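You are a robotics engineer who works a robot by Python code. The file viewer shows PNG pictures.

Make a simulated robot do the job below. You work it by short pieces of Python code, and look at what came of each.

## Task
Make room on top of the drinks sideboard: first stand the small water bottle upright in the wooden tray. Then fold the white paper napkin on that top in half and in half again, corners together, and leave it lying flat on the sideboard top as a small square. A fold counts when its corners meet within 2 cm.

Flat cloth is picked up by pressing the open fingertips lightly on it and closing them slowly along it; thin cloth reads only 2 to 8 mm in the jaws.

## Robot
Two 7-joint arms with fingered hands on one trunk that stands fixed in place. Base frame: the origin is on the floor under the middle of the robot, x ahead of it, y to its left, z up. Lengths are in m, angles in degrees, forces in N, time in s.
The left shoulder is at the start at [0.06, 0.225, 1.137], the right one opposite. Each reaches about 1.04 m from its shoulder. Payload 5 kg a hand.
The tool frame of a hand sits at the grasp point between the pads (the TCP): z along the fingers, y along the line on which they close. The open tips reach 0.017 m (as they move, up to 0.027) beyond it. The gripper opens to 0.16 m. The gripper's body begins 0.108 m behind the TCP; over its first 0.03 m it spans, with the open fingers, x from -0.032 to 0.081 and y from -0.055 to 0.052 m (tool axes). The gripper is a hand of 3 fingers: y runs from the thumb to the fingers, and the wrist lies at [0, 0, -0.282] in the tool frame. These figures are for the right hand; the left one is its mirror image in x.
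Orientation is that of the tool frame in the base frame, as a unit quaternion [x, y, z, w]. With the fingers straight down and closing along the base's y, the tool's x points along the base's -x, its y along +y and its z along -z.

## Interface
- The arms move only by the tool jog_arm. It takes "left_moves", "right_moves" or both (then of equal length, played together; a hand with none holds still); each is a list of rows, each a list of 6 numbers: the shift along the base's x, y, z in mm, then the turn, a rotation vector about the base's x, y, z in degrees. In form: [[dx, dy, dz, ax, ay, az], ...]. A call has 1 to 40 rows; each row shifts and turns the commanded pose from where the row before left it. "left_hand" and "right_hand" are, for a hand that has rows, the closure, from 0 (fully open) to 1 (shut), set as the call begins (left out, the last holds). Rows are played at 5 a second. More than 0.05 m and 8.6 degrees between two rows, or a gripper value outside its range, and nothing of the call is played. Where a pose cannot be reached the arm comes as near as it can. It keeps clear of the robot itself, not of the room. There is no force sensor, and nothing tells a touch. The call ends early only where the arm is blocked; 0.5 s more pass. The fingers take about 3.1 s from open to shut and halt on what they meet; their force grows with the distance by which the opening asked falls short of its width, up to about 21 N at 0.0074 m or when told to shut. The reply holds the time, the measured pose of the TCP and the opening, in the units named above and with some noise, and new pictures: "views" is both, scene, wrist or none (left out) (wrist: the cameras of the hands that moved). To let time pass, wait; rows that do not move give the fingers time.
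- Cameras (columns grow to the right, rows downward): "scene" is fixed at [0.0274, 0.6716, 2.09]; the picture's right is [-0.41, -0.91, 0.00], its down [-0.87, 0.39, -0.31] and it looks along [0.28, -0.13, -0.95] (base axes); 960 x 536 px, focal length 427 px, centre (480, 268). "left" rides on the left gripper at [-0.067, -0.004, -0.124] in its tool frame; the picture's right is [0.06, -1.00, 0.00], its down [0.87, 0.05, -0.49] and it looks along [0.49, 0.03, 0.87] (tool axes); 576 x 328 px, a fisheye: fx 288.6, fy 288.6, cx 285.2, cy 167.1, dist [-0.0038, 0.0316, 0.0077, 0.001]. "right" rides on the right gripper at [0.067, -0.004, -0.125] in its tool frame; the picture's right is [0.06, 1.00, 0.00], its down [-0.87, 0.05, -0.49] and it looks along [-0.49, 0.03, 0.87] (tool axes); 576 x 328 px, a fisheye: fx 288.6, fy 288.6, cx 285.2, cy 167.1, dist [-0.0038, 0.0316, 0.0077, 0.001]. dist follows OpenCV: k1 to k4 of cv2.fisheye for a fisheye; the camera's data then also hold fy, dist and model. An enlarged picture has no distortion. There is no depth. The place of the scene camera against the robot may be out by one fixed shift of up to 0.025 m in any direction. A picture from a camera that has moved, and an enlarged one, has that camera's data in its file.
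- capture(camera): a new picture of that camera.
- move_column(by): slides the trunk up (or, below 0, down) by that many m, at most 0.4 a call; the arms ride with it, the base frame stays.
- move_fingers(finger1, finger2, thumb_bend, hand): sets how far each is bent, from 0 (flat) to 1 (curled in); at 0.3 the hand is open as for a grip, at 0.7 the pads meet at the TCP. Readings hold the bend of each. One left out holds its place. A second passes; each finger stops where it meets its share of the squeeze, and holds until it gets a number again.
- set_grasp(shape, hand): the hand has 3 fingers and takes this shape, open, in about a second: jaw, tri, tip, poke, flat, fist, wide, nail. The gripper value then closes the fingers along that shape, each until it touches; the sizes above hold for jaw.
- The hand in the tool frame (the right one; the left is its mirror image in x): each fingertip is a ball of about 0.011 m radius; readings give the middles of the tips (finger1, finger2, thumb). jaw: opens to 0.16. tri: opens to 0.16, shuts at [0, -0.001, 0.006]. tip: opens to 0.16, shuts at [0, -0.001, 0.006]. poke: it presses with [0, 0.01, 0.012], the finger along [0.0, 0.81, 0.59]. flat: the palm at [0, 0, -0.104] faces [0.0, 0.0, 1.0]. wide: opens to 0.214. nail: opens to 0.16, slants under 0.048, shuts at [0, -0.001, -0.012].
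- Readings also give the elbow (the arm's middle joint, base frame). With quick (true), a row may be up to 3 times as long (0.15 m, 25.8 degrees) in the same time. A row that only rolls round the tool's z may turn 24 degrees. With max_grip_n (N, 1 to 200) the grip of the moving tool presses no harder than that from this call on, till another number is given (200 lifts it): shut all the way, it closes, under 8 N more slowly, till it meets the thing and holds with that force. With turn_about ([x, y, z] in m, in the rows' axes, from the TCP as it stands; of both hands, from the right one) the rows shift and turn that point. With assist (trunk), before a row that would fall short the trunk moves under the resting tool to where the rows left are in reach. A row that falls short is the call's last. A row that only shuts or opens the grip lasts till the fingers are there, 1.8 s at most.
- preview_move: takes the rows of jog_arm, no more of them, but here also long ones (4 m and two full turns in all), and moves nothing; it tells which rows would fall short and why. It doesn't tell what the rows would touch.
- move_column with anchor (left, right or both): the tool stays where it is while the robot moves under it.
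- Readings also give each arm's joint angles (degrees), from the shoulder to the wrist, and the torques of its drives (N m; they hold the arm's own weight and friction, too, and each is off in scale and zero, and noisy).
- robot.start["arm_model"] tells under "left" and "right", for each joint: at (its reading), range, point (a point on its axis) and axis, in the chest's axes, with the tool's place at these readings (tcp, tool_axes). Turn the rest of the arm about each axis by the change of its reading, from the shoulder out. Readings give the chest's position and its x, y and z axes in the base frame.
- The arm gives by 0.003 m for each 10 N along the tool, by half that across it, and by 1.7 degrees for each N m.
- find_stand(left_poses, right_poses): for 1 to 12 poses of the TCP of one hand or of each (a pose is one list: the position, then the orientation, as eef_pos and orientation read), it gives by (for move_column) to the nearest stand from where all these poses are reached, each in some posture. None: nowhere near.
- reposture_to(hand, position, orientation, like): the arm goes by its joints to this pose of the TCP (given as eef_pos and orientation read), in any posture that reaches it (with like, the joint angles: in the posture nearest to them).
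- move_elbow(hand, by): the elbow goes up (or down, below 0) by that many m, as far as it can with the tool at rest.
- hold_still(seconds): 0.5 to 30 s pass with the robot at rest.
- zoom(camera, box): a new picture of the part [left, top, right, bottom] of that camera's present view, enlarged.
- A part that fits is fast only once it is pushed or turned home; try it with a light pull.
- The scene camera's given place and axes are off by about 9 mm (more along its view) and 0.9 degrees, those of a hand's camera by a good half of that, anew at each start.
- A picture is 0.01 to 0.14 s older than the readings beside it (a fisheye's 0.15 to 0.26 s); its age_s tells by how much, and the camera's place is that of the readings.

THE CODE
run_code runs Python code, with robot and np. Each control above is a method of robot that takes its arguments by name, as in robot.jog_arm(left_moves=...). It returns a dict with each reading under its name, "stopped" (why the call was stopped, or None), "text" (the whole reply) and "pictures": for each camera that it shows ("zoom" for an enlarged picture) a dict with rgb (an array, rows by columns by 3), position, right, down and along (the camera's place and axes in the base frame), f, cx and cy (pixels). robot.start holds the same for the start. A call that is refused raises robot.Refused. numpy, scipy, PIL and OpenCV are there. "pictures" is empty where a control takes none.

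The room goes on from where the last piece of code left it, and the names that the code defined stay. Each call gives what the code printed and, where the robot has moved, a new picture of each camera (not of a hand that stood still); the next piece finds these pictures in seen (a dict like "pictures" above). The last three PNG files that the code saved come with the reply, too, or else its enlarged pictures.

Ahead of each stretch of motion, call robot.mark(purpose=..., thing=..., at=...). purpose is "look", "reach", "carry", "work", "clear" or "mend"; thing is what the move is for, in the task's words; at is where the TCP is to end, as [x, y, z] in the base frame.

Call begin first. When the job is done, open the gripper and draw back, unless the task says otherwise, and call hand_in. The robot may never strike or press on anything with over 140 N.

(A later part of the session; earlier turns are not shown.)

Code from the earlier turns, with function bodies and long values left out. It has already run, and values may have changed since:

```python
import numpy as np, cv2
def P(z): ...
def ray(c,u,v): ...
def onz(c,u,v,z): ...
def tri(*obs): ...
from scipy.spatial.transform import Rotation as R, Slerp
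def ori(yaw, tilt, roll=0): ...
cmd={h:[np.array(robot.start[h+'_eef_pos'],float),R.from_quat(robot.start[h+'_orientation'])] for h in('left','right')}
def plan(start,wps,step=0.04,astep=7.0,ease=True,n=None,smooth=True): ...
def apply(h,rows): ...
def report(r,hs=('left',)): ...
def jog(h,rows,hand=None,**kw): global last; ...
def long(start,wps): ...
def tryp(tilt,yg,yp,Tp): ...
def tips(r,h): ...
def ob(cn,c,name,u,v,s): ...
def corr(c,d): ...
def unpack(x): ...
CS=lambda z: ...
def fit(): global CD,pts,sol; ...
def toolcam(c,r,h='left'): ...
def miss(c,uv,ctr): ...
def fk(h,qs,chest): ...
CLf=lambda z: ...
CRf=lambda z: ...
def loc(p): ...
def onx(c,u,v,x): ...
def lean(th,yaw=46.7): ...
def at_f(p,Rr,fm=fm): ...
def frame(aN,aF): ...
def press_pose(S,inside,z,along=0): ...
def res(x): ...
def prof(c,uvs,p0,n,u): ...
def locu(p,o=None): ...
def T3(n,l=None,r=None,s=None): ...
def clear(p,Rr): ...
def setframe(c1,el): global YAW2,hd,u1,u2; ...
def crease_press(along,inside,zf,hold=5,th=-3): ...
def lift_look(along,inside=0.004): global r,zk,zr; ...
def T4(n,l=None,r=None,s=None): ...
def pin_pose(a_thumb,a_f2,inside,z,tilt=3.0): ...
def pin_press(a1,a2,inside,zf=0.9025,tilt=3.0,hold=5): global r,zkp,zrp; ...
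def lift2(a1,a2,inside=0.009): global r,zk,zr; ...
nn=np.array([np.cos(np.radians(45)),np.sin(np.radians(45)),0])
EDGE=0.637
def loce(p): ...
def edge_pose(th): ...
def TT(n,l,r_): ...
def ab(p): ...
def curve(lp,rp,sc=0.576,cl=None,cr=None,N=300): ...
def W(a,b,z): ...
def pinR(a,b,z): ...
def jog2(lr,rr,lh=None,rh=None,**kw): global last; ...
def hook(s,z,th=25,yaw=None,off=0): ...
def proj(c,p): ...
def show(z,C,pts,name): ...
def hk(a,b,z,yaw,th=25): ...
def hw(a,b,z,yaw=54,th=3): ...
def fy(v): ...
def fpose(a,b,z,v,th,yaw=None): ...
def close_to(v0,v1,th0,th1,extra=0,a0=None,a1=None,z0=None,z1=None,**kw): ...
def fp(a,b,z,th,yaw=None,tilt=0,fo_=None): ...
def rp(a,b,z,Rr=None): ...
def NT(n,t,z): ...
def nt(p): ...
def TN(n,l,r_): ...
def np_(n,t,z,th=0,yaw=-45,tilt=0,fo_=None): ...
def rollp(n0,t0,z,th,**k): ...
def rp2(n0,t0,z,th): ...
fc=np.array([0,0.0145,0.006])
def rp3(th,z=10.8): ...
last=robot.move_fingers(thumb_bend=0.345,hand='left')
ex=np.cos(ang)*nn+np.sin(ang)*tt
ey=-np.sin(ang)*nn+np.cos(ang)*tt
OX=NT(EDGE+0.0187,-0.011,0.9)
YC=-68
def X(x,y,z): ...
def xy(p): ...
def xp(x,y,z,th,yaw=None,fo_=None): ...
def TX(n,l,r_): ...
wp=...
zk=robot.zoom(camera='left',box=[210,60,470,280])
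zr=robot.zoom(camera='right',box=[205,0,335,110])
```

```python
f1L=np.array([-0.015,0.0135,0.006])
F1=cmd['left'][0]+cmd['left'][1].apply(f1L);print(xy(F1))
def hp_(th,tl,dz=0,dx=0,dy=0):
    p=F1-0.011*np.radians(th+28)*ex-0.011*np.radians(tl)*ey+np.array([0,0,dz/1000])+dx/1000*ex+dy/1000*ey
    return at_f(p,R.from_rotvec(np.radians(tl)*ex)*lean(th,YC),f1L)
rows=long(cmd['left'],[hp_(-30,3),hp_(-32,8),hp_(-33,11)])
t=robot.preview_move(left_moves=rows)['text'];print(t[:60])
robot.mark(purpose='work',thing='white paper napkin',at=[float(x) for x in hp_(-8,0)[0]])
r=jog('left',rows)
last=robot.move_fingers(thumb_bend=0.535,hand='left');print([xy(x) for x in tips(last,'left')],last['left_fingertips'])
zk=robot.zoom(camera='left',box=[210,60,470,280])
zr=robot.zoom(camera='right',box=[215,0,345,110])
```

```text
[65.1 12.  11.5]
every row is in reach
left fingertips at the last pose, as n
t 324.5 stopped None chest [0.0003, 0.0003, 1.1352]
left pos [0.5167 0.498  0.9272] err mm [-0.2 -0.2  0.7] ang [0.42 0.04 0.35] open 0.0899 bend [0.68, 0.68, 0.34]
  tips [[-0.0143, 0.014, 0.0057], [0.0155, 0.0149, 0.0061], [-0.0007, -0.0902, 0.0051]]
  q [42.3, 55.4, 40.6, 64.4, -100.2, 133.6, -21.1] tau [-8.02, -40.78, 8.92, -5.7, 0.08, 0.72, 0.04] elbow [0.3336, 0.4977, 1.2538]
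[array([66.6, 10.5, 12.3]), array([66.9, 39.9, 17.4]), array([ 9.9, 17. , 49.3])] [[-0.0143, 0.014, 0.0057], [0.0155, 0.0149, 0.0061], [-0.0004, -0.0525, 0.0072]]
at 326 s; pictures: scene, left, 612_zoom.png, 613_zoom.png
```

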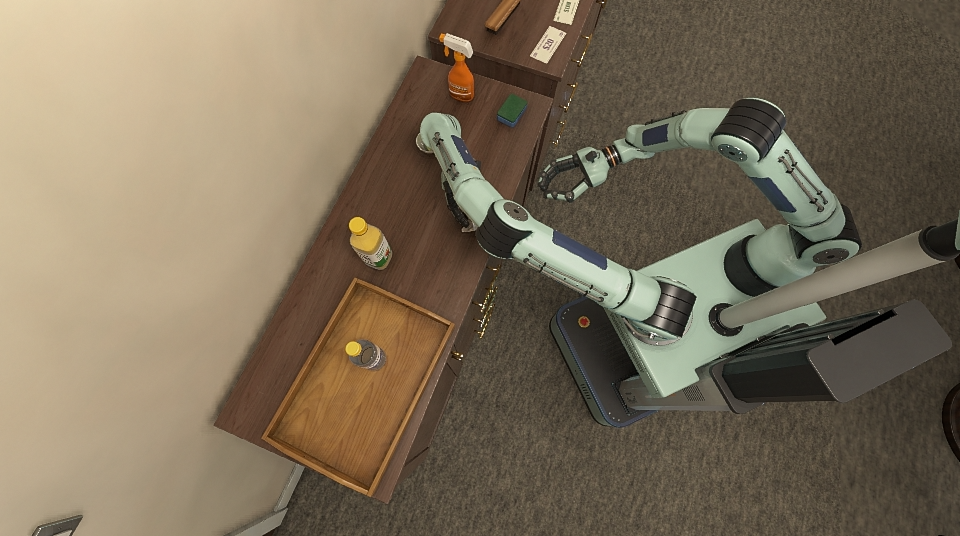

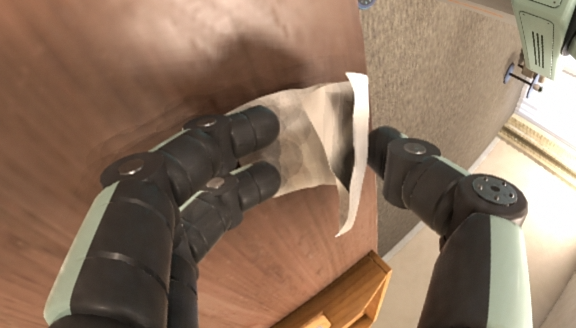

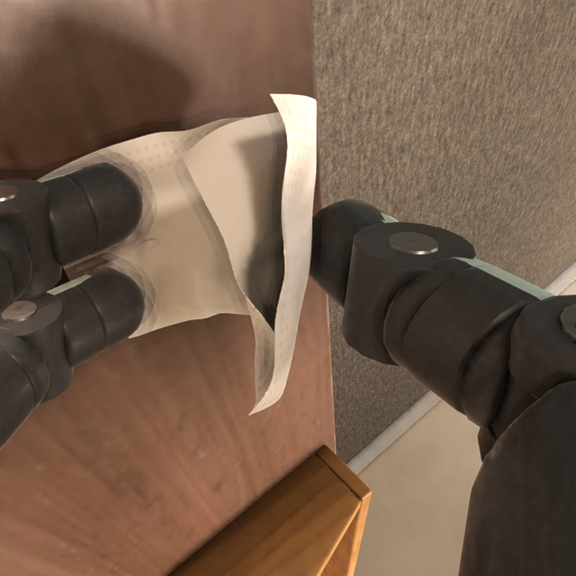

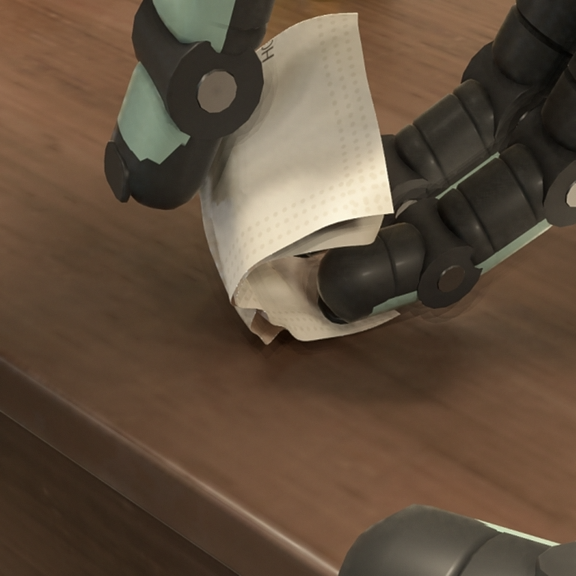

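```python
import inspect
print(cmd)
zk=robot.zoom(camera='left',box=[210,60,470,280])['pictures']['zoom']
zr=robot.zoom(camera='right',box=[215,0,345,110])['pictures']['zoom']
zs=robot.zoom(camera='scene',box=[430,160,540,270])['pictures']['zoom']
from PIL import Image
Image.fromarray(zk['rgb']).save('a.png');Image.fromarray(zr['rgb']).save('b.png');Image.fromarray(zs['rgb']).save('c.png')
print(zk['rgb'].shape,zr['rgb'].shape,zs['rgb'].shape)
print(last['text'] if 'text' in last else last)
```

```text
{'left': [array([0.51689107, 0.49823679, 0.92648872]), Rotation.from_matrix(array([[-0.36772402,  0.73867193, -0.56492727],
                            [ 0.91014888,  0.41052635, -0.05565195],
                            [ 0.190809  , -0.53463248, -0.82326183]]))], 'right': [array([0.50204581, 0.26870058, 0.975     ]), Rotation.from_matrix(array([[ 2.61312350e-02,  9.97564050e-01,  6.46770762e-02],
                            [ 3.73694071e-01, -6.97564737e-02,  9.24925281e-01],
                            [ 9.27183855e-01, -5.55111512e-17, -3.74606593e-01]]))]}
(576, 576, 3) (576, 576, 3) (536, 960, 3)
t: 326.0
left_eef_pos: [0.5168, 0.498, 0.9273]
left_orientation: [0.508, 0.808, -0.181, -0.236]
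left_opening: 0.0532
left_shape: fingers
left_bend: [0.69, 0.68, 0.53]
left_fingertips: [[-0.0143, 0.014, 0.0057], [0.0155, 0.0149, 0.0061], [-0.0004, -0.0525, 0.0072]]
left_joint angles: [42.4, 55.4, 40.6, 64.5, -100.2, 133.5, -21.1]
left_joint torques: [-7.94, -40.71, 9.25, -6.09, 0.19, 0.84, 0.03]
left_elbow: [0.3336, 0.4977, 1.2538]
right_eef_pos: [0.5022, 0.2679, 0.9745]
right_orientation: [0.606, 0.566, 0.407, -0.384]
right_opening: 0.0068
right_shape: jaw
right_bend: [0.68, 0.69, 0.68]
right_fingertips: [[0.016, 0.0143, 0.0076], [-0.0144, 0.0126, 0.007], [-0.0007, -0.015, 0.0051]]
right_joint angles: [-56.7, 64.7, -40.4, 112.1, -36.8, -86.4, 145.8]
right_joint torques: [-7.98, -23.46, -3.86, -4.56, 0.93, -0.81, 0.12]
right_elbow: [0.2863, 0.0104, 1.3757]
trunk travel left (down, up): [-0.525, 0.065]
chest position: [0.0003, 0.0004, 1.1352]
chest axes: [[1.0, 0.0, -0.0001], [0.0, 1.0, -0.0002], [0.0001, 0.0002, 1.0]]
at 326 s; pictures: a.png, b.png, c.png
```

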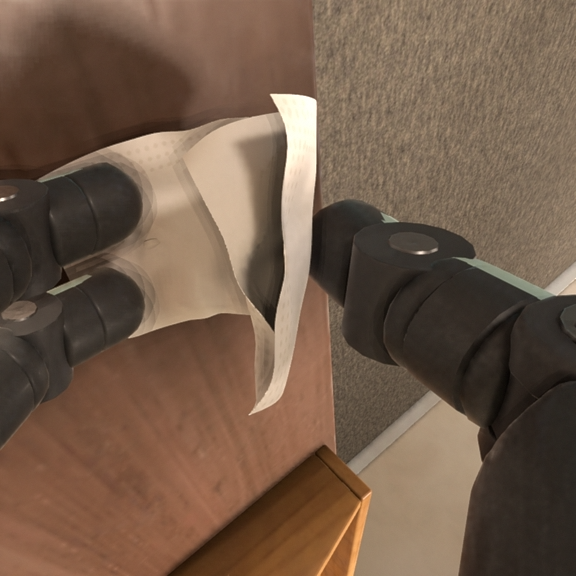

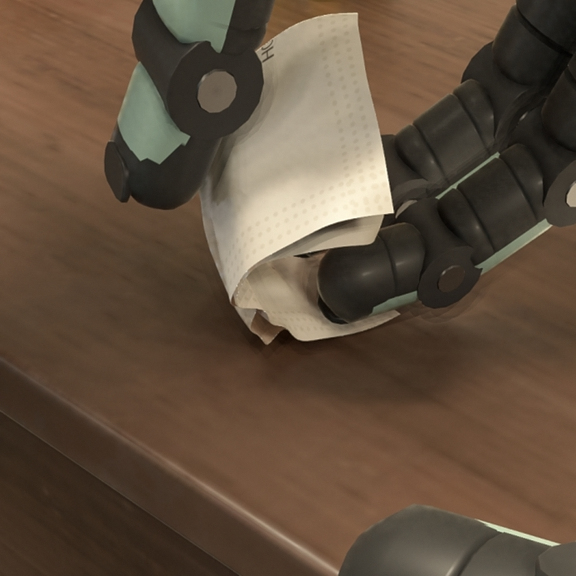

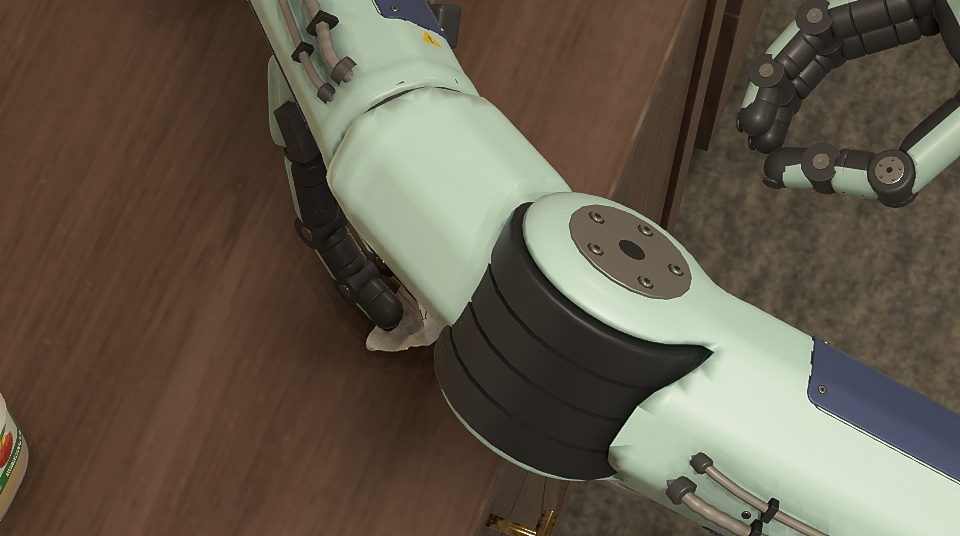

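```python
TX('NO outer open',(271,94),(392,213))
TX('NF folded',(249,414),(357,13))
TX('ear?',(175,160),(375,243))
for k,p in zip(['f1','f2','th'],tips(last,'left')): print(k,xy(p))
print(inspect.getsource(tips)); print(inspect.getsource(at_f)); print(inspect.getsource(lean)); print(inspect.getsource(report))
print(OX,ex,ey,nn,EDGE,F1,f1L,fc)
```

```text
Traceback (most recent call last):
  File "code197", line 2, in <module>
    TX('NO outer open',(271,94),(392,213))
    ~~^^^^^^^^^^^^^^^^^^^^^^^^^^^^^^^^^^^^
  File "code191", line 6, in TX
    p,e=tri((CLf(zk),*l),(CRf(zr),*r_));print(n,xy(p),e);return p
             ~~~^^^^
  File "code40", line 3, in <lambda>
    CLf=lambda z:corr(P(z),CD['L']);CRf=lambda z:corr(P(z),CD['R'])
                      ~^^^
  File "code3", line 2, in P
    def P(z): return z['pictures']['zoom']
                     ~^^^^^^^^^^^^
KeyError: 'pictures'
at 326 s; pictures: none, as the robot has not moved
```

```python
def Z(lb=[210,60,470,280],rb=[215,0,345,110],sb=None):
    global zk,zr,zs
    zk=robot.zoom(camera='left',box=lb); zr=robot.zoom(camera='right',box=rb)
    Image.fromarray(P(zk)['rgb']).save('a.png');Image.fromarray(P(zr)['rgb']).save('b.png')
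    if sb is not None:
        zs=robot.zoom(camera='scene',box=sb);Image.fromarray(P(zs)['rgb']).save('c.png')
zk={'pictures':{'zoom':zk}};zr={'pictures':{'zoom':zr}}
TX('NO outer open',(271,94),(392,213))
TX('NF folded',(249,414),(357,13))
TX('ear?',(175,160),(375,243))
print(tips(last,'left'))
print(OX,ex,ey,nn,EDGE,F1,f1L,fc)
```

```text
NO outer open [ 57.1 -29.9  54. ] [0.0001, 0.0001]
NF folded [70.5 20.4 77.8] [0.0017, 0.0017]
ear? [ 63.  -12.2  37.3] [0.0001, 0.0001]
[[0.52920019 0.49058228 0.91232693]
 [0.5185479  0.51796352 0.91740693]
 [0.47423907 0.47531283 0.949257  ]]
[0.47142809 0.45587174 0.9       ] [0.92718385 0.37460659 0.        ] [-0.37460659  0.92718385  0.        ] [0.70710678 0.70710678 0.        ] 0.637 [0.52730829 0.49139123 0.91146947] [-0.015   0.0135  0.006 ] [0.     0.0145 0.006 ]
at 326 s; pictures: none, as the robot has not moved
```

```python
cl=CLf(zk);cr=CRf(zr)
for uv in [(40,178),(100,148),(160,133),(200,125),(240,117),(135,335),(180,323),(220,314),(248,316),(62,268),(70,280)]:
    print(uv,xy(onz(cl,*uv,0.902)))
for uv in [(400,315),(370,328),(330,338),(300,340),(280,330),(267,345)]:
    print('r',uv,xy(onz(cr,*uv,0.902)))
for o in curve([(200,125),(220,119),(240,117),(260,116),(278,112)],[(400,315),(370,328),(330,338),(300,340),(282,328),(267,345),(245,320),(231,300),(240,275),(270,245),(320,225),(392,213)],sc=1): print(round(o[0]*1000,1),xy(o[1]),o[2].round())
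```

```text
(40, 178) [77.8  4.7  2. ]
(100, 148) [60.8  0.4  2. ]
(160, 133) [42.2 -0.1  2. ]
(200, 125) [28.5  0.2  2. ]
(240, 117) [13.5  0.5  2. ]
(135, 335) [47.5 74.1  2. ]
(180, 323) [27.6 77.7  2. ]
(220, 314) [ 7.6 82.2  2. ]
(248, 316) [-9.  90.9  2. ]
(62, 268) [73.5 34.4  2. ]
(70, 280) [71.2 39.7  2. ]
r (400, 315) [85.1  8.2  2. ]
r (370, 328) [73.2  4.8  2. ]
r (330, 338) [59.5  4.   2. ]
r (300, 340) [50.8  6.1  2. ]
r (280, 330) [47.4 13.2  2. ]
r (267, 345) [40.6  7.1  2. ]
0.0 [39.1 -6.6 14.8] [282. 329.]
0.1 [32.2 -6.7 14.2] [259. 336.]
0.1 [29.2 -8.2 18.3] [251. 327.]
0.0 [26.3 -9.4 22.4] [243. 317.]
0.1 [ 52.1 -25.2  51.6] [364. 218.]
at 326 s; pictures: none, as the robot has not moved
```

```python
print('camL',xy(cl['position']),'camR',xy(cr['position']))
for p in tips(last,'left'): print(xy(p),proj(cl,p).round(),proj(cr,p).round(), 'rad px',0.011*cl['f']/np.linalg.norm(p-cl['position']),0.011*cr['f']/np.linalg.norm(p-cr['position']))
print('near end edge')
for o in curve([(271,94),(282,130),(287,170),(282,230),(277,290),(274,340),(268,385),(249,414)],[(392,213),(385,170),(375,110),(362,60),(357,13)],sc=1): print(round(o[0]*1000,1),xy(o[1]),o[2].round())
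print('folded edge')
for o in curve([(249,414),(262,410),(278,403),(286,380)],[(357,13),(330,13),(300,22),(275,35),(240,80),(210,140),(200,190)],sc=1): print(round(o[0]*1000,1),xy(o[1]),o[2].round())
print('open edge')
for o in curve([(271,94),(290,95),(305,97),(316,100)],[(392,213),(340,220),(300,233),(265,255),(240,278),(231,300)],sc=1): print(round(o[0]*1000,1),xy(o[1]),o[2].round())
Z([300,80,400,230],[230,0,320,80])
```

```text
camL [123.2 -60.5 116.3] camR [ -79.  -268.3  181.2]
[66.6 10.5 12.3] [100. 206.] [344. 290.] rad px 43.0346012206039 34.36080550998746
[66.9 39.9 17.4] [109. 306.] [305. 226.] rad px 39.15566919045134 32.4258148218239
[ 9.9 17.  49.3] [357. 238.] [143. 179.] rad px 38.8963084418057 37.55666615756412
near end edge
0.1 [ 57.1 -29.9  54. ] [392. 213.]
0.1 [ 57.7 -25.5  58.3] [388. 187.]
0.0 [ 58.7 -20.4  62. ] [384. 161.]
0.0 [ 61.3 -11.7  66. ] [378. 127.]
0.1 [63.5 -2.3 69.8] [371.  94.]
0.0 [65.3  6.  73.2] [363.  65.]
0.0 [67.7 13.4 76.3] [360.  39.]
0.0 [70.6 20.  76.1] [359.  29.]
folded edge
0.0 [53.9 45.7 63.3] [259.  56.]
0.0 [53.5 41.1 66.3] [264.  50.]
0.0 [52.3 36.2 69.1] [267.  45.]
0.0 [47.7 33.9 66.3] [254.  62.]
open edge
0.1 [ 57.  -29.9  53.9] [391. 213.]
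0.0 [ 52.5 -29.1  53.8] [373. 216.]
0.0 [ 48.1 -27.9  53.4] [355. 218.]
0.0 [ 44.1 -26.5  52.7] [338. 221.]
at 326 s; pictures: a.png, b.png
```

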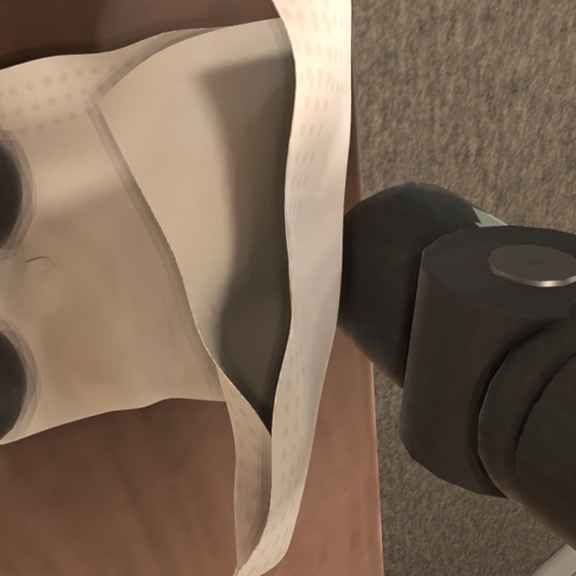

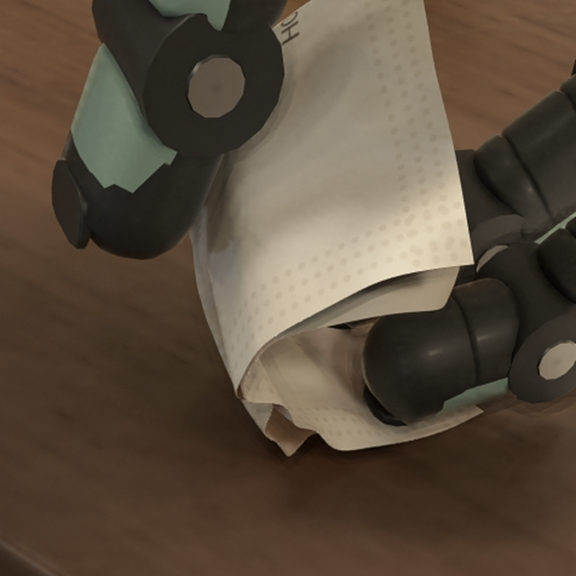

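```python
robot.mark(purpose='work',thing='white paper napkin',at=[float(x) for x in cmd['left'][0]])
last=robot.move_fingers(thumb_bend=0.59,hand='left');report(last)
print([xy(p) for p in tips(last,'left')])
Z()
```

```text
t 327.2 stopped None chest [0.0003, 0.0004, 1.1352]
left pos [0.5168 0.498  0.9273] err mm [-0.1 -0.2  0.8] ang [0.4  0.07 0.29] open 0.0362 bend [0.68, 0.68, 0.58]
  tips [[-0.0143, 0.014, 0.0057], [0.0155, 0.0149, 0.0061], [-0.0001, -0.0346, 0.0053]]
  q [42.4, 55.4, 40.6, 64.5, -100.2, 133.5, -21.1] tau [-8.04, -40.61, 9.15, -6.12, 0.15, 0.76, 0.02] elbow [0.3336, 0.4977, 1.2538]
[array([66.6, 10.5, 12.3]), array([66.9, 39.9, 17.4]), array([25.9, 19. , 41.3])]
at 327 s; pictures: scene, left, a.png, b.png
```

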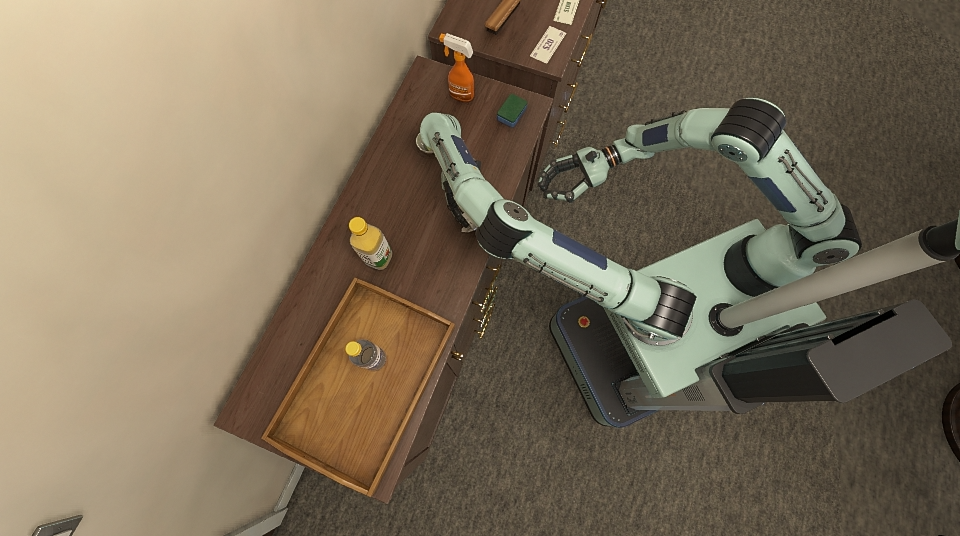

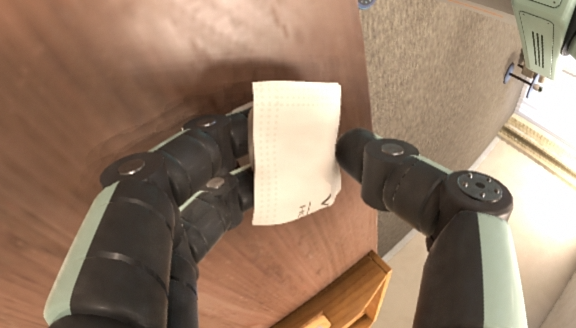

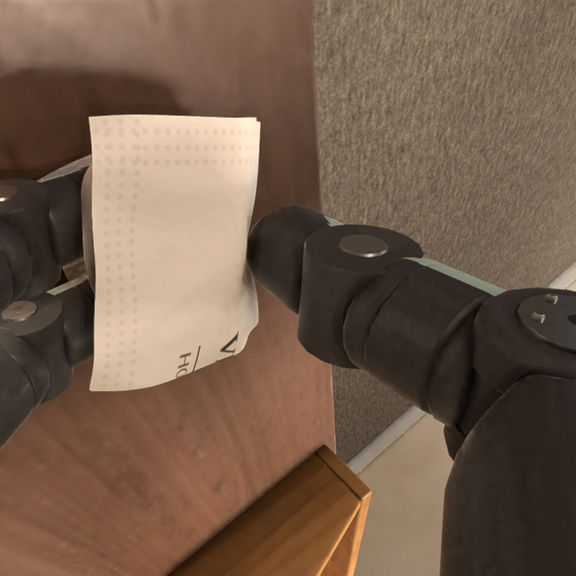

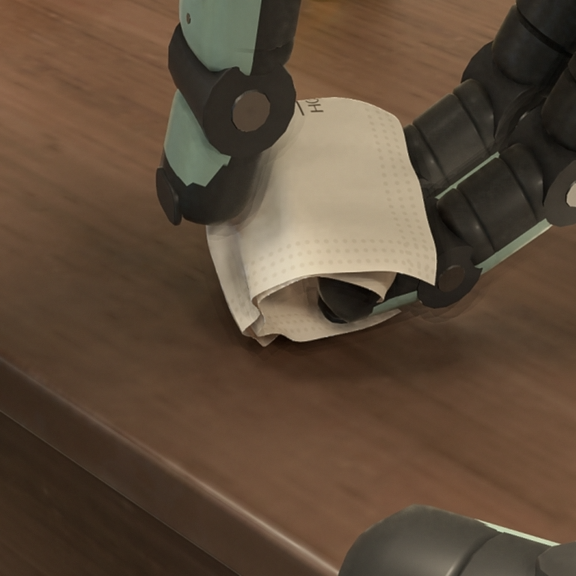

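```python
cl=CLf(zk);cr=CRf(zr)
NO=TX('NO',(89,116),(435,286)); NF=TX('NF',(90,390),(401,123))
print('open edge')
for o in curve([(89,116),(130,115),(170,116),(210,117),(240,117),(259,119)],[(435,286),(400,273),(360,272),(320,275),(285,282),(258,295),(252,302)],sc=1): print(round(o[0]*1000,1),xy(o[1]),o[2].round())
print('folded edge')
for o in curve([(90,390),(120,391),(150,388),(180,378),(205,366)],[(401,123),(385,110),(362,100),(335,97),(305,98)],sc=1): print(round(o[0]*1000,1),xy(o[1]),o[2].round())
print('end edge')
for o in curve([(91,160),(93,220),(95,290),(94,350)],[(435,286),(437,255),(428,220),(415,180),(401,123)],sc=1): print(round(o[0]*1000,1),xy(o[1]),o[2].round())
T=tips(last,'left')[2]
print(np.linalg.norm(NO-T),np.linalg.norm(NF-T),np.linalg.norm(NO-NF))
```

```text
NO [ 77.4 -20.8  27.7] [0.0005, 0.0005]
NF [89.9 28.3 49.1] [0.0008, 0.0008]
open edge
0.0 [ 76.9 -20.2  27.5] [431. 284.]
0.1 [ 70.  -20.5  31. ] [410. 277.]
0.0 [ 62.  -19.6  33.2] [383. 273.]
0.0 [ 52.4 -18.   34. ] [348. 273.]
0.0 [ 44.1 -16.6  34. ] [317. 276.]
0.0 [ 37.1 -14.4  32.8] [288. 281.]
folded edge
0.0 [89.4 29.6 49. ] [396. 119.]
0.0 [84.1 29.6 52.5] [381. 108.]
0.0 [78.2 29.6 55.1] [362. 100.]
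0.0 [71.8 28.2 57. ] [344.  98.]
0.0 [66.3 26.2 58.4] [329.  97.]
end edge
0.0 [ 80.2 -14.8  34.2] [435. 249.]
0.0 [82.2 -4.6 38.4] [426. 215.]
0.1 [84.7  8.3 43.1] [414. 175.]
0.0 [87.4 19.9 47.5] [405. 139.]
0.06645785057681694 0.06512589025335849 0.05499309047507702
at 327 s; pictures: none, as the robot has not moved
```

```python
zs=robot.zoom(camera='scene',box=[440,205,490,255]);Image.fromarray(P(zs)['rgb']).save('c.png')
z2=robot.zoom(camera='left',box=[215,90,295,210]);Image.fromarray(P(z2)['rgb']).save('a.png')
z3=robot.zoom(camera='right',box=[250,35,310,80]);Image.fromarray(P(z3)['rgb']).save('b.png')
print(CS)
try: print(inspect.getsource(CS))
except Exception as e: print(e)
```

```text
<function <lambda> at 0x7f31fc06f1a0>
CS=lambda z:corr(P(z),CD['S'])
at 327 s; pictures: c.png, a.png, b.png
```

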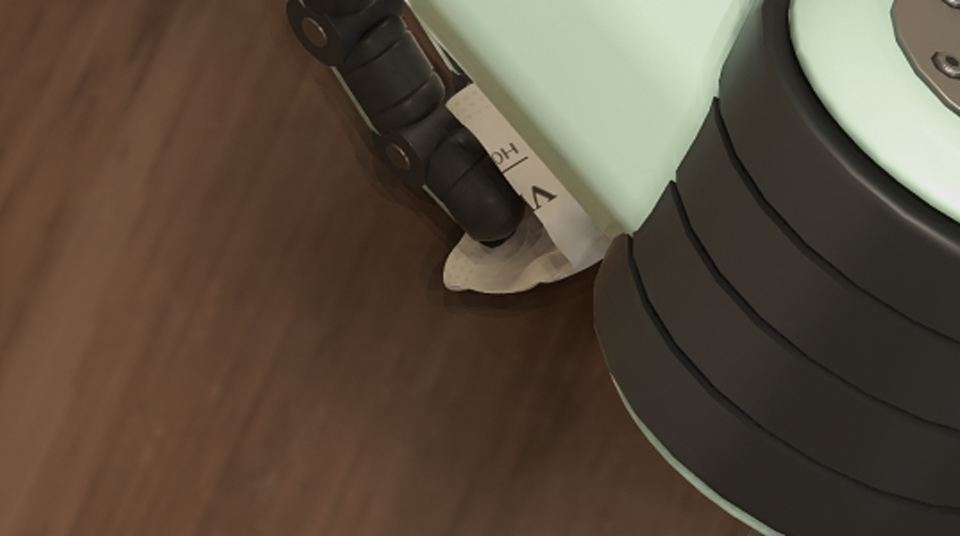

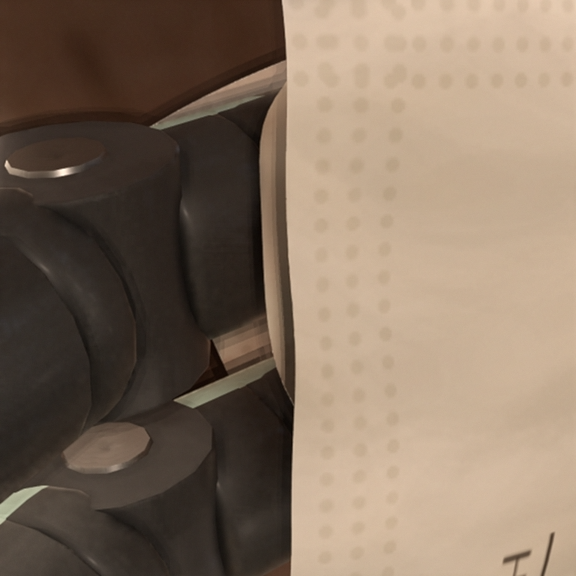

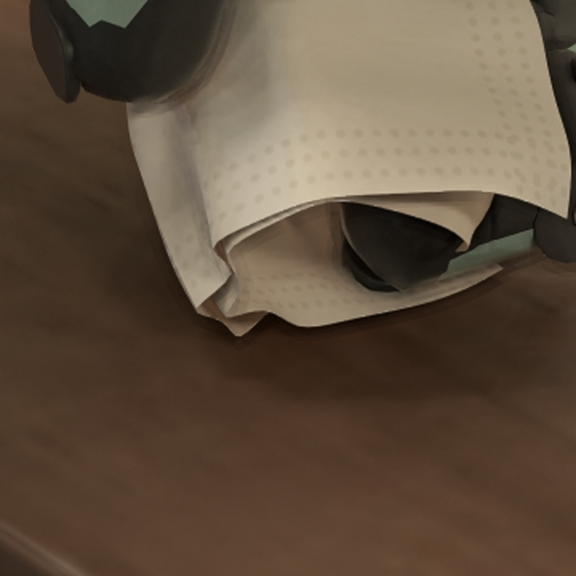

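```python
cs=CS(zs);print('camS',xy(cs['position']))
for p,n in zip(list(tips(last,'left'))+[NF,NO],['f1','f2','th','NF','NO']): print(n,proj(cs,p).round())
for uv in [(446,288),(444,262),(465,235),(490,293),(525,291),(560,280),(603,260)]:
    print(uv,[xy(onz(cs,*uv,z)) for z in (0.902,0.915,0.93)])
c2=CLf(z2);c3=CRf(z3)
for uv in [(211,340),(228,372),(152,123),(285,60)]: print('L',uv,xy(onz(c2,*uv,0.902)),xy(onz(c2,*uv,0.906)))
for uv in [(502,268),(400,312),(305,327),(240,336),(198,312)]: print('R',uv,xy(onz(c3,*uv,0.902)),xy(onz(c3,*uv,0.906)),xy(onz(c3,*uv,0.915)))
```

```text
camS [-334.6  377.8 1178.6]
f1 [571. 144.]
f2 [495. 205.]
th [653. 215.]
NF [461.  75.]
NO [621.  22.]
(446, 288) [array([64.1, 62.7,  2. ]), array([59.7, 66.2, 15. ]), array([54.6, 70.2, 30. ])]
(444, 262) [array([70.1, 57.6,  2. ]), array([65.6, 61.1, 15. ]), array([60.4, 65.2, 30. ])]
(465, 235) [array([71.7, 47.7,  2. ]), array([67.2, 51.3, 15. ]), array([62. , 55.5, 30. ])]
(490, 293) [array([54.2, 55.2,  2. ]), array([49.9, 58.8, 15. ]), array([45. , 62.9, 30. ])]
(525, 291) [array([47.7, 47.9,  2. ]), array([43.5, 51.6, 15. ]), array([38.6, 55.8, 30. ])]
(560, 280) [array([43.1, 38.8,  2. ]), array([38.9, 42.5, 15. ]), array([34.1, 46.8, 30. ])]
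(603, 260) [array([38.8, 26.1,  2. ]), array([34.6, 30. , 15. ]), array([29.9, 34.5, 30. ])]
L (211, 340) [73.6 34.2  2. ] [75.3 30.9  6. ]
L (228, 372) [71.7 39.7  2. ] [73.5 36.2  6. ]
L (152, 123) [78.3  5.   2. ] [79.9  2.7  6. ]
L (285, 60) [63.2  1.5  2. ] [65.3 -0.7  6. ]
R (502, 268) [86.4 10.1  2. ] [82.7  3.9  6. ] [ 74.4 -10.1  15. ]
R (400, 312) [65.5  4.1  2. ] [62.3 -2.   6. ] [ 55.1 -15.6  15. ]
R (305, 327) [50.   5.4  2. ] [47.1 -0.7  6. ] [ 40.7 -14.4  15. ]
R (240, 336) [39.7  6.6  2. ] [37.1  0.5  6. ] [ 31.1 -13.4  15. ]
R (198, 312) [36.3 15.   2. ] [33.8  8.7  6. ] [28.  -5.5 15. ]
at 327 s; pictures: none, as the robot has not moved
```

```python
robot.mark(purpose='mend',thing='white paper napkin',at=[float(x) for x in cmd['left'][0]])
last=robot.move_fingers(thumb_bend=0.44,hand='left');report(last)
print([xy(p) for p in tips(last,'left')])
Z(sb=[440,205,490,255])
```

```text
t 328.1 stopped None chest [0.0003, 0.0004, 1.1352]
left pos [0.5168 0.4979 0.9273] err mm [-0.1 -0.3  0.8] ang [0.4  0.07 0.29] open 0.0644 bend [0.68, 0.68, 0.45]
  tips [[-0.0143, 0.014, 0.0057], [0.0155, 0.0149, 0.0061], [-0.0002, -0.0638, 0.0053]]
  q [42.4, 55.4, 40.6, 64.5, -100.2, 133.5, -21.1] tau [-8.05, -40.72, 9.12, -6.1, 0.17, 0.8, 0.01] elbow [0.3336, 0.4977, 1.2538]
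[array([66.5, 10.4, 12.3]), array([66.9, 39.8, 17.4]), array([ 1.4, 15.5, 56.9])]
at 328 s; pictures: scene, left, a.png, b.png, c.png
```

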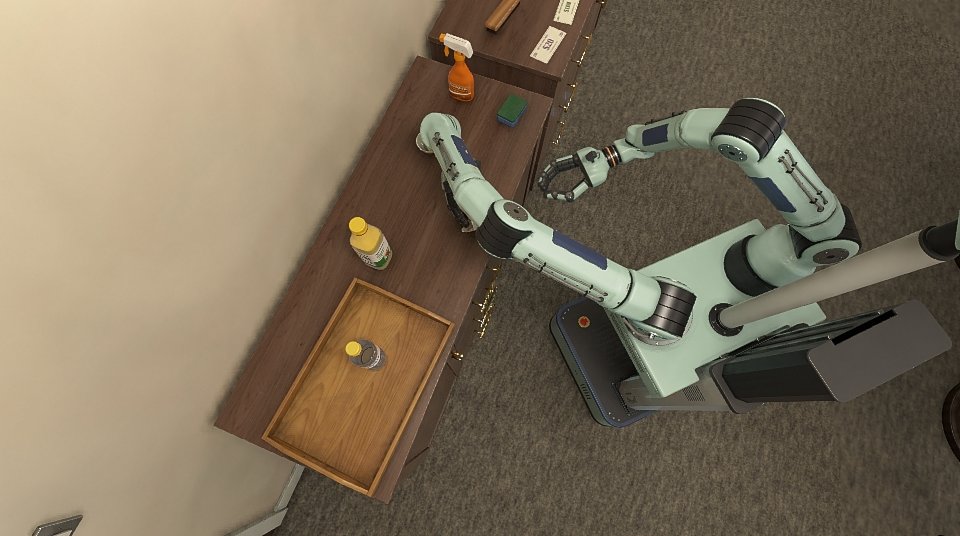

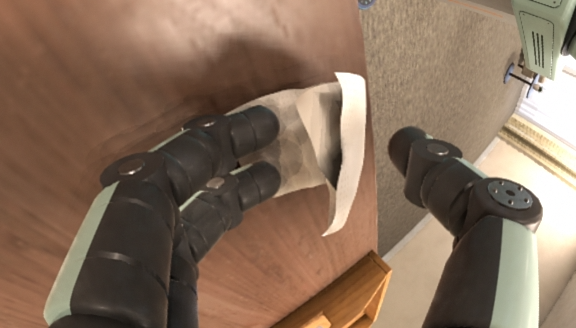

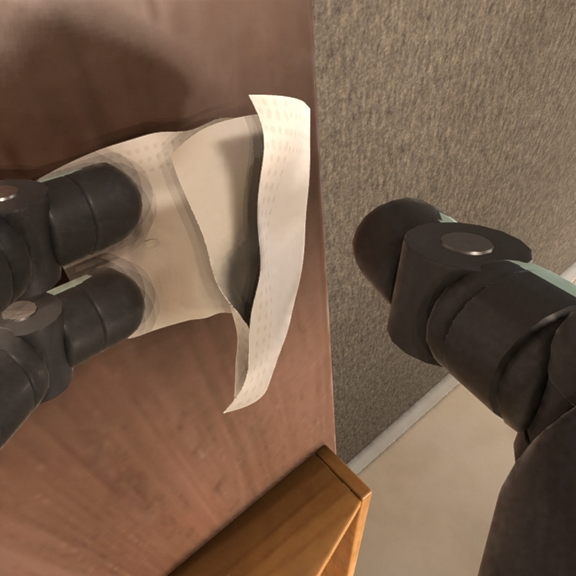

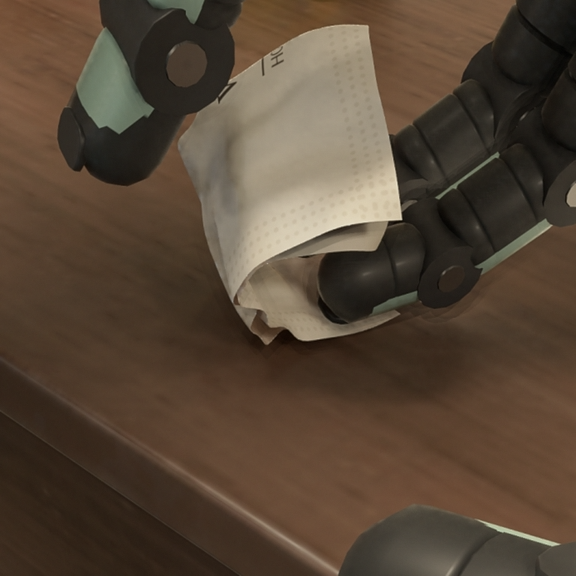

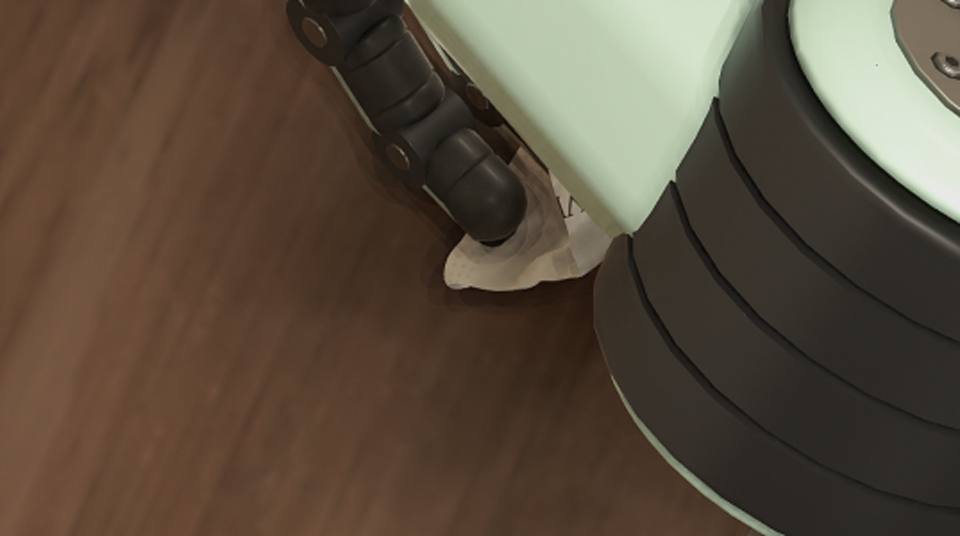

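```python
cl=CLf(zk);cr=CRf(zr);cs=CS(zs)
OY=X(84,6,0);aY=np.radians(20);ux=np.cos(aY)*ex+np.sin(aY)*ey;uy=-np.sin(aY)*ex+np.cos(aY)*ey
def Y(x,y,z): return OY+x/1000*ux+y/1000*uy+np.array([0,0,z/1000])
def yy(p): d=np.array(p)-OY;return (np.array([d@ux,d@uy,d[2]])*1000).round(1)
def TY(n,l,r_):
    p,e=tri((CLf(zk),*l),(CRf(zr),*r_));print(n,yy(p),e);return p
NO=TY('NO',(248,94),(402,219));NF=TY('NF',(223,412),(369,26));TY('ear',(172,156),(377,250))
print('open edge outer')
for o in curve([(270,95),(290,97),(303,101),(309,108)],[(402,219),(350,222),(310,232),(275,252),(245,275),(234,299)],sc=1): print(round(o[0]*1000,1),yy(o[1]),o[2].round())
print('open edge far')
for o in curve([(100,148),(130,138),(160,132),(180,131),(195,129)],[(400,315),(370,328),(330,338),(303,340),(284,327),(262,312),(243,305)],sc=1): print(round(o[0]*1000,1),yy(o[1]),o[2].round())
print('folded edge (scene+right)')
for o in curve([(551,172),(560,200),(567,225),(572,255),(578,276)],[(369,26),(330,27),(290,42),(250,68),(215,98),(190,128),(178,146)],sc=1,cl=cs): print(round(o[0]*1000,1),yy(o[1]),o[2].round())
print('folded edge far (scene+left)')
for o in curve([(490,291),(520,290),(545,281),(578,277)],[(132,338),(160,327),(190,320),(215,314),(232,313),(245,325)],sc=1,cl=cs,cr=cl): print(round(o[0]*1000,1),yy(o[1]),o[2].round())
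print([yy(p) for p in tips(last,'left')])
print('camL',yy(cl['position']),'camR',yy(cr['position']))
```

```text
NO [-34.5 -25.4  51.9] [0.0001, 0.0001]
NF [-4.1 17.  74.7] [0.0015, 0.0015]
ear [-26.  -10.5  36. ] [0.0002, 0.0002]
open edge outer
0.0 [-38.8 -23.1  52.1] [384. 220.]
0.0 [-42.9 -20.5  52.3] [364. 221.]
0.0 [-46.4 -17.5  51.7] [345. 223.]
0.0 [-64.4   0.9  34.4] [240. 286.]
open edge far
0.0 [-22.3  -0.2   6.1] [350. 333.]
0.0 [-30.5   1.3   6.9] [327. 338.]
0.0 [-38.3   3.5   8.5] [303. 340.]
0.0 [-42.1   4.   11.9] [292. 332.]
0.0 [-45.1   4.   14.5] [284. 327.]
folded edge (scene+right)
0.1 [-24.6  41.1  63.9] [248.  70.]
0.0 [-29.   45.4  58.8] [225.  90.]
0.0 [-32.7  49.2  53.7] [206. 109.]
0.0 [-36.2  53.9  46.7] [186. 134.]
1.2 [-38.5  56.6  42.9] [178. 146.]
folded edge far (scene+left)
0.1 [-13.9  61.1  15.9] [152. 330.]
0.0 [-22.5  59.4  21.4] [183. 322.]
0.0 [-28.8  56.4  27.3] [209. 315.]
2.0 [-35.8  54.4  32.7] [233. 314.]
[array([-14.9,  10.2,  12.3]), array([-4.5, 37.6, 17.4]), array([-74.4,  37.2,  56.9])]
camL [ 14.1 -75.9 116.3] camR [-247.  -202.   181.2]
at 328 s; pictures: none, as the robot has not moved
```

```python
def HO(th,tl,dp): return R.from_rotvec([0,0,np.radians(dp)])*R.from_rotvec(np.radians(tl)*ex)*lean(th,YC)
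def roll_path(h,off,Rs,shift=(0,0,0),n=None,astep=5.0):
    # rolls the hand about the ball at tool offset off, without slip; shift in mm (base axes)
    p0,R0=cmd[h];c=p0+R0.apply(off);Rs=[R0]+list(Rs)
    seg=[max(np.degrees((Rs[i+1]*Rs[i].inv()).magnitude())/astep,1e-3) for i in range(len(Rs)-1)]
    s=np.r_[0,np.cumsum(seg)];N=n or int(np.ceil(s[-1]))+2
    w=np.ones(N)
    if N>=4: w[0]=w[-1]=0.4;w[1]=w[-2]=0.8
    u=np.clip(np.r_[0,np.cumsum(w)]/w.sum()*s[-1],0,s[-1]);rr=Slerp(s,R.concatenate(Rs))(u)
    rows=[];pp=p0
    for i in range(N):
        dth=(rr[i+1]*rr[i].inv()).as_rotvec()
        c=c+0.011*np.cross(dth,[0,0,1])+np.array(shift)/1000*w[i]/w.sum()
        pn=c-rr[i+1].apply(off);rows.append([float(x) for x in list((pn-pp)*1000)+list(np.degrees(dth))]);pp=pn
    return rows
print(np.degrees((HO(-33,11,0)*cmd['left'][1].inv()).magnitude()))
rows=roll_path('left',f1L,[HO(-33,18,20)])
print(np.round(rows,1));print(robot.preview_move(left_moves=rows)['text'])
Rn=HO(-33,18,20);c=tips(last,'left')[0]
for o in ([0.0155,0.0149,0.0061],[0,-0.0638,0.0053],[0,-0.045,0.0053],[0,0,-0.282],[-0.067,-0.004,-0.124]): print(o,yy(c+Rn.apply(np.array(o)-f1L)),(c+Rn.apply(np.array(o)-f1L)).round(3))
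```

```text
1.3517357396219947e-14
[[-0.1 -0.5  0.1  0.4  0.3  1.5]
 [-0.1 -1.   0.2  0.9  0.6  3. ]
 [-0.1 -1.3  0.3  1.1  0.7  3.7]
 [-0.  -1.3  0.3  1.1  0.7  3.7]
 [ 0.  -1.4  0.2  1.1  0.7  3.7]
 [ 0.1 -1.1  0.2  0.9  0.6  3. ]
 [ 0.1 -0.5  0.1  0.4  0.3  1.5]]
every row is in reach
left fingertips at the last pose, as now bent (base frame): [[0.53, 0.488, 0.913], [0.512, 0.51, 0.922], [0.482, 0.445, 0.959]]
[0.0155, 0.0149, 0.0061] [-13.8  39.4  20.9] [0.51  0.513 0.921]
[0, -0.0638, 0.0053] [-79.3  11.2  57.6] [0.481 0.448 0.958]
[0, -0.045, 0.0053] [-63.6  14.4  47.8] [0.49  0.461 0.948]
[0, 0, -0.282] [130.6 -52.5 253.7] [0.679 0.541 1.154]
[-0.067, -0.004, -0.124] [ 41.2 -75.9 109. ] [0.629 0.464 1.009]
at 328 s; pictures: scene
```

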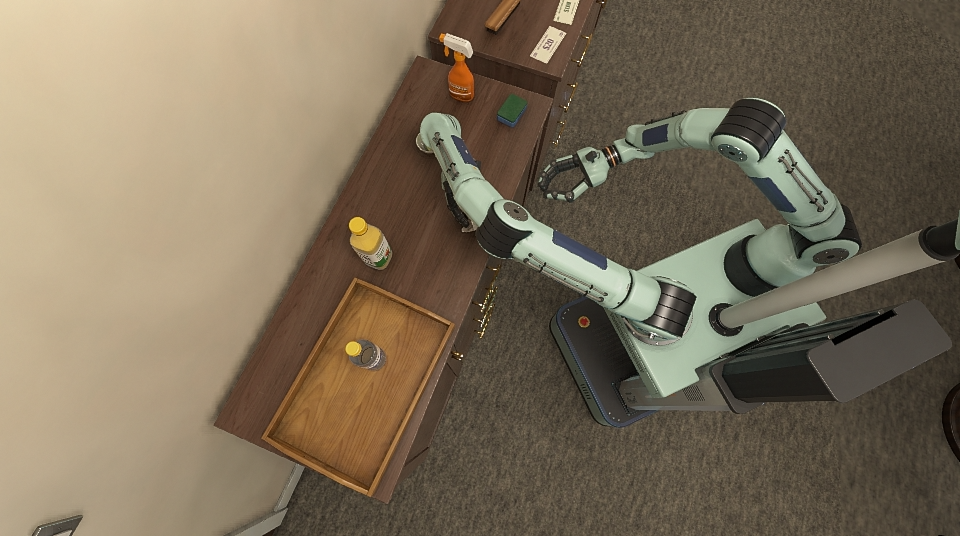

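```python
rows=roll_path('left',f1L,[HO(-33,18,23)])
robot.mark(purpose='mend',thing='white paper napkin',at=[float(x) for x in cmd['left'][0]+np.sum(np.array(rows)[:,:3],0)/1000])
jog('left',rows)
print([yy(p) for p in tips(last,'left')])
Z(sb=[440,205,490,255])
```

```text
t 330.0 stopped None chest [-0.0, -0.0001, 1.1394]
left pos [0.5157 0.4895 0.9301] err mm [-1.  -0.9  2.2] ang [0.19 0.21 0.07] open 0.0641 bend [0.69, 0.68, 0.45]
  tips [[-0.0143, 0.014, 0.0057], [0.0155, 0.0149, 0.0061], [-0.0002, -0.0638, 0.0053]]
  q [43.7, 57.9, 41.5, 58.8, -98.6, 139.1, -4.3] tau [-8.21, -42.31, 8.77, -6.28, 0.36, 0.99, -0.05] elbow [0.335, 0.5033, 1.2376]
[array([-16.4,   9.3,  13.8]), array([-17.4,  37.8,  22.4]), array([-81.4,   5.8,  58.8])]
at 330 s; pictures: scene, left, a.png, b.png, c.png
```

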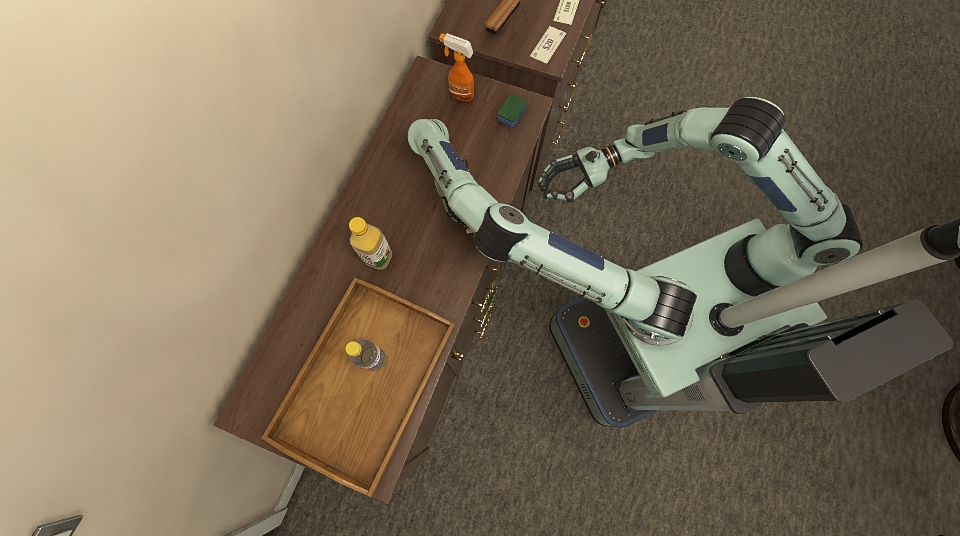

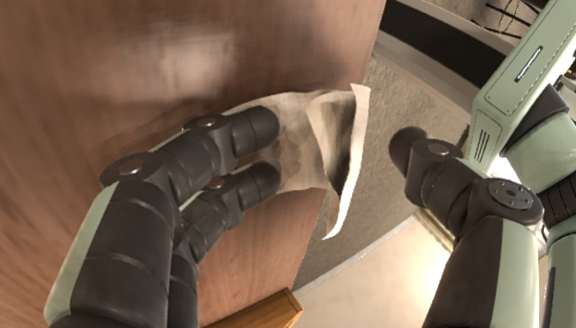

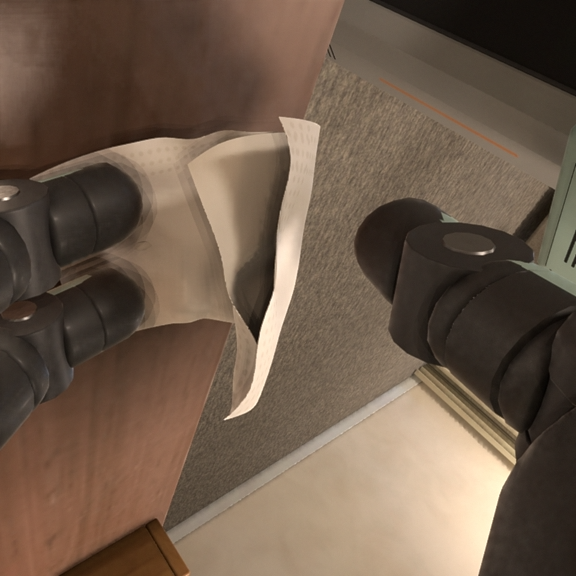

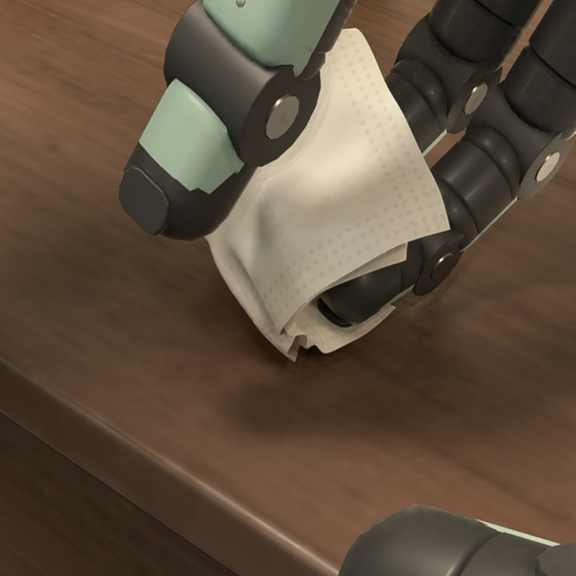

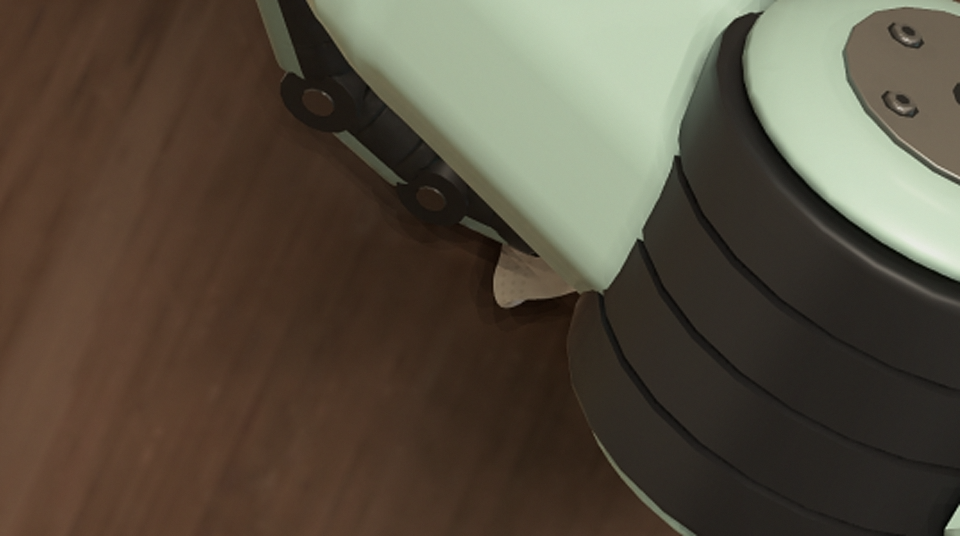

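```python
cl=CLf(zk);cr=CRf(zr);cs=CS(zs)
NO=TY('NO',(279,117),(450,230));NF=TY('NF',(224,419),(356,29));TY('ear',(189,164),(406,261))
print('UF',[yy(onz(cs,503,305,z)) for z in (0.902,0.91)])
print('UO',[yy(onz(cr,395,308,z)) for z in (0.902,0.906)])
print('open edge far')
for o in curve([(60,163),(100,146),(130,140),(160,137),(190,138),(215,130)],[(395,308),(370,330),(345,346),(324,353),(312,345),(303,335),(290,325)],sc=1): print(round(o[0]*1000,1),yy(o[1]),o[2].round())
print('open edge outer')
for o in curve([(300,119),(320,124)],[(450,230),(400,242),(360,262),(320,292),(295,315),(282,334)],sc=1): print(round(o[0]*1000,1),yy(o[1]),o[2].round())
print('n',[round(float(p@nn),3) for p in (NO,NF,*tips(last,'left'))])
```

```text
NO [-25.3 -33.5  49.4] [0.0, 0.0]
NF [-9.5 16.3 75.1] [0.0016, 0.0016]
ear [-21.  -16.5  34.1] [0.0007, 0.0007]
UF [array([-16. ,  58.2,   2. ]), array([-17.7,  61.1,  10. ])]
UO [array([3.6, 5.3, 2. ]), array([-2. ,  0.7,  6. ])]
open edge far
0.6 [-8.7  1.1  2.3] [376. 325.]
0.7 [-13.4  -8.5  12.6] [392. 311.]
0.0 [-20.  -10.6  14.2] [384. 318.]
0.0 [-33.3  -6.1   8.3] [339. 348.]
0.1 [-41.2  -5.9  10.8] [318. 349.]
0.0 [-45.6  -9.5  14.5] [317. 348.]
open edge outer
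0.0 [-30.8 -32.4  49.7] [432. 234.]
0.0 [-64.8 -16.7  30.5] [285. 329.]
n [0.708, 0.727, 0.719, 0.72, 0.654]
at 330 s; pictures: none, as the robot has not moved
```

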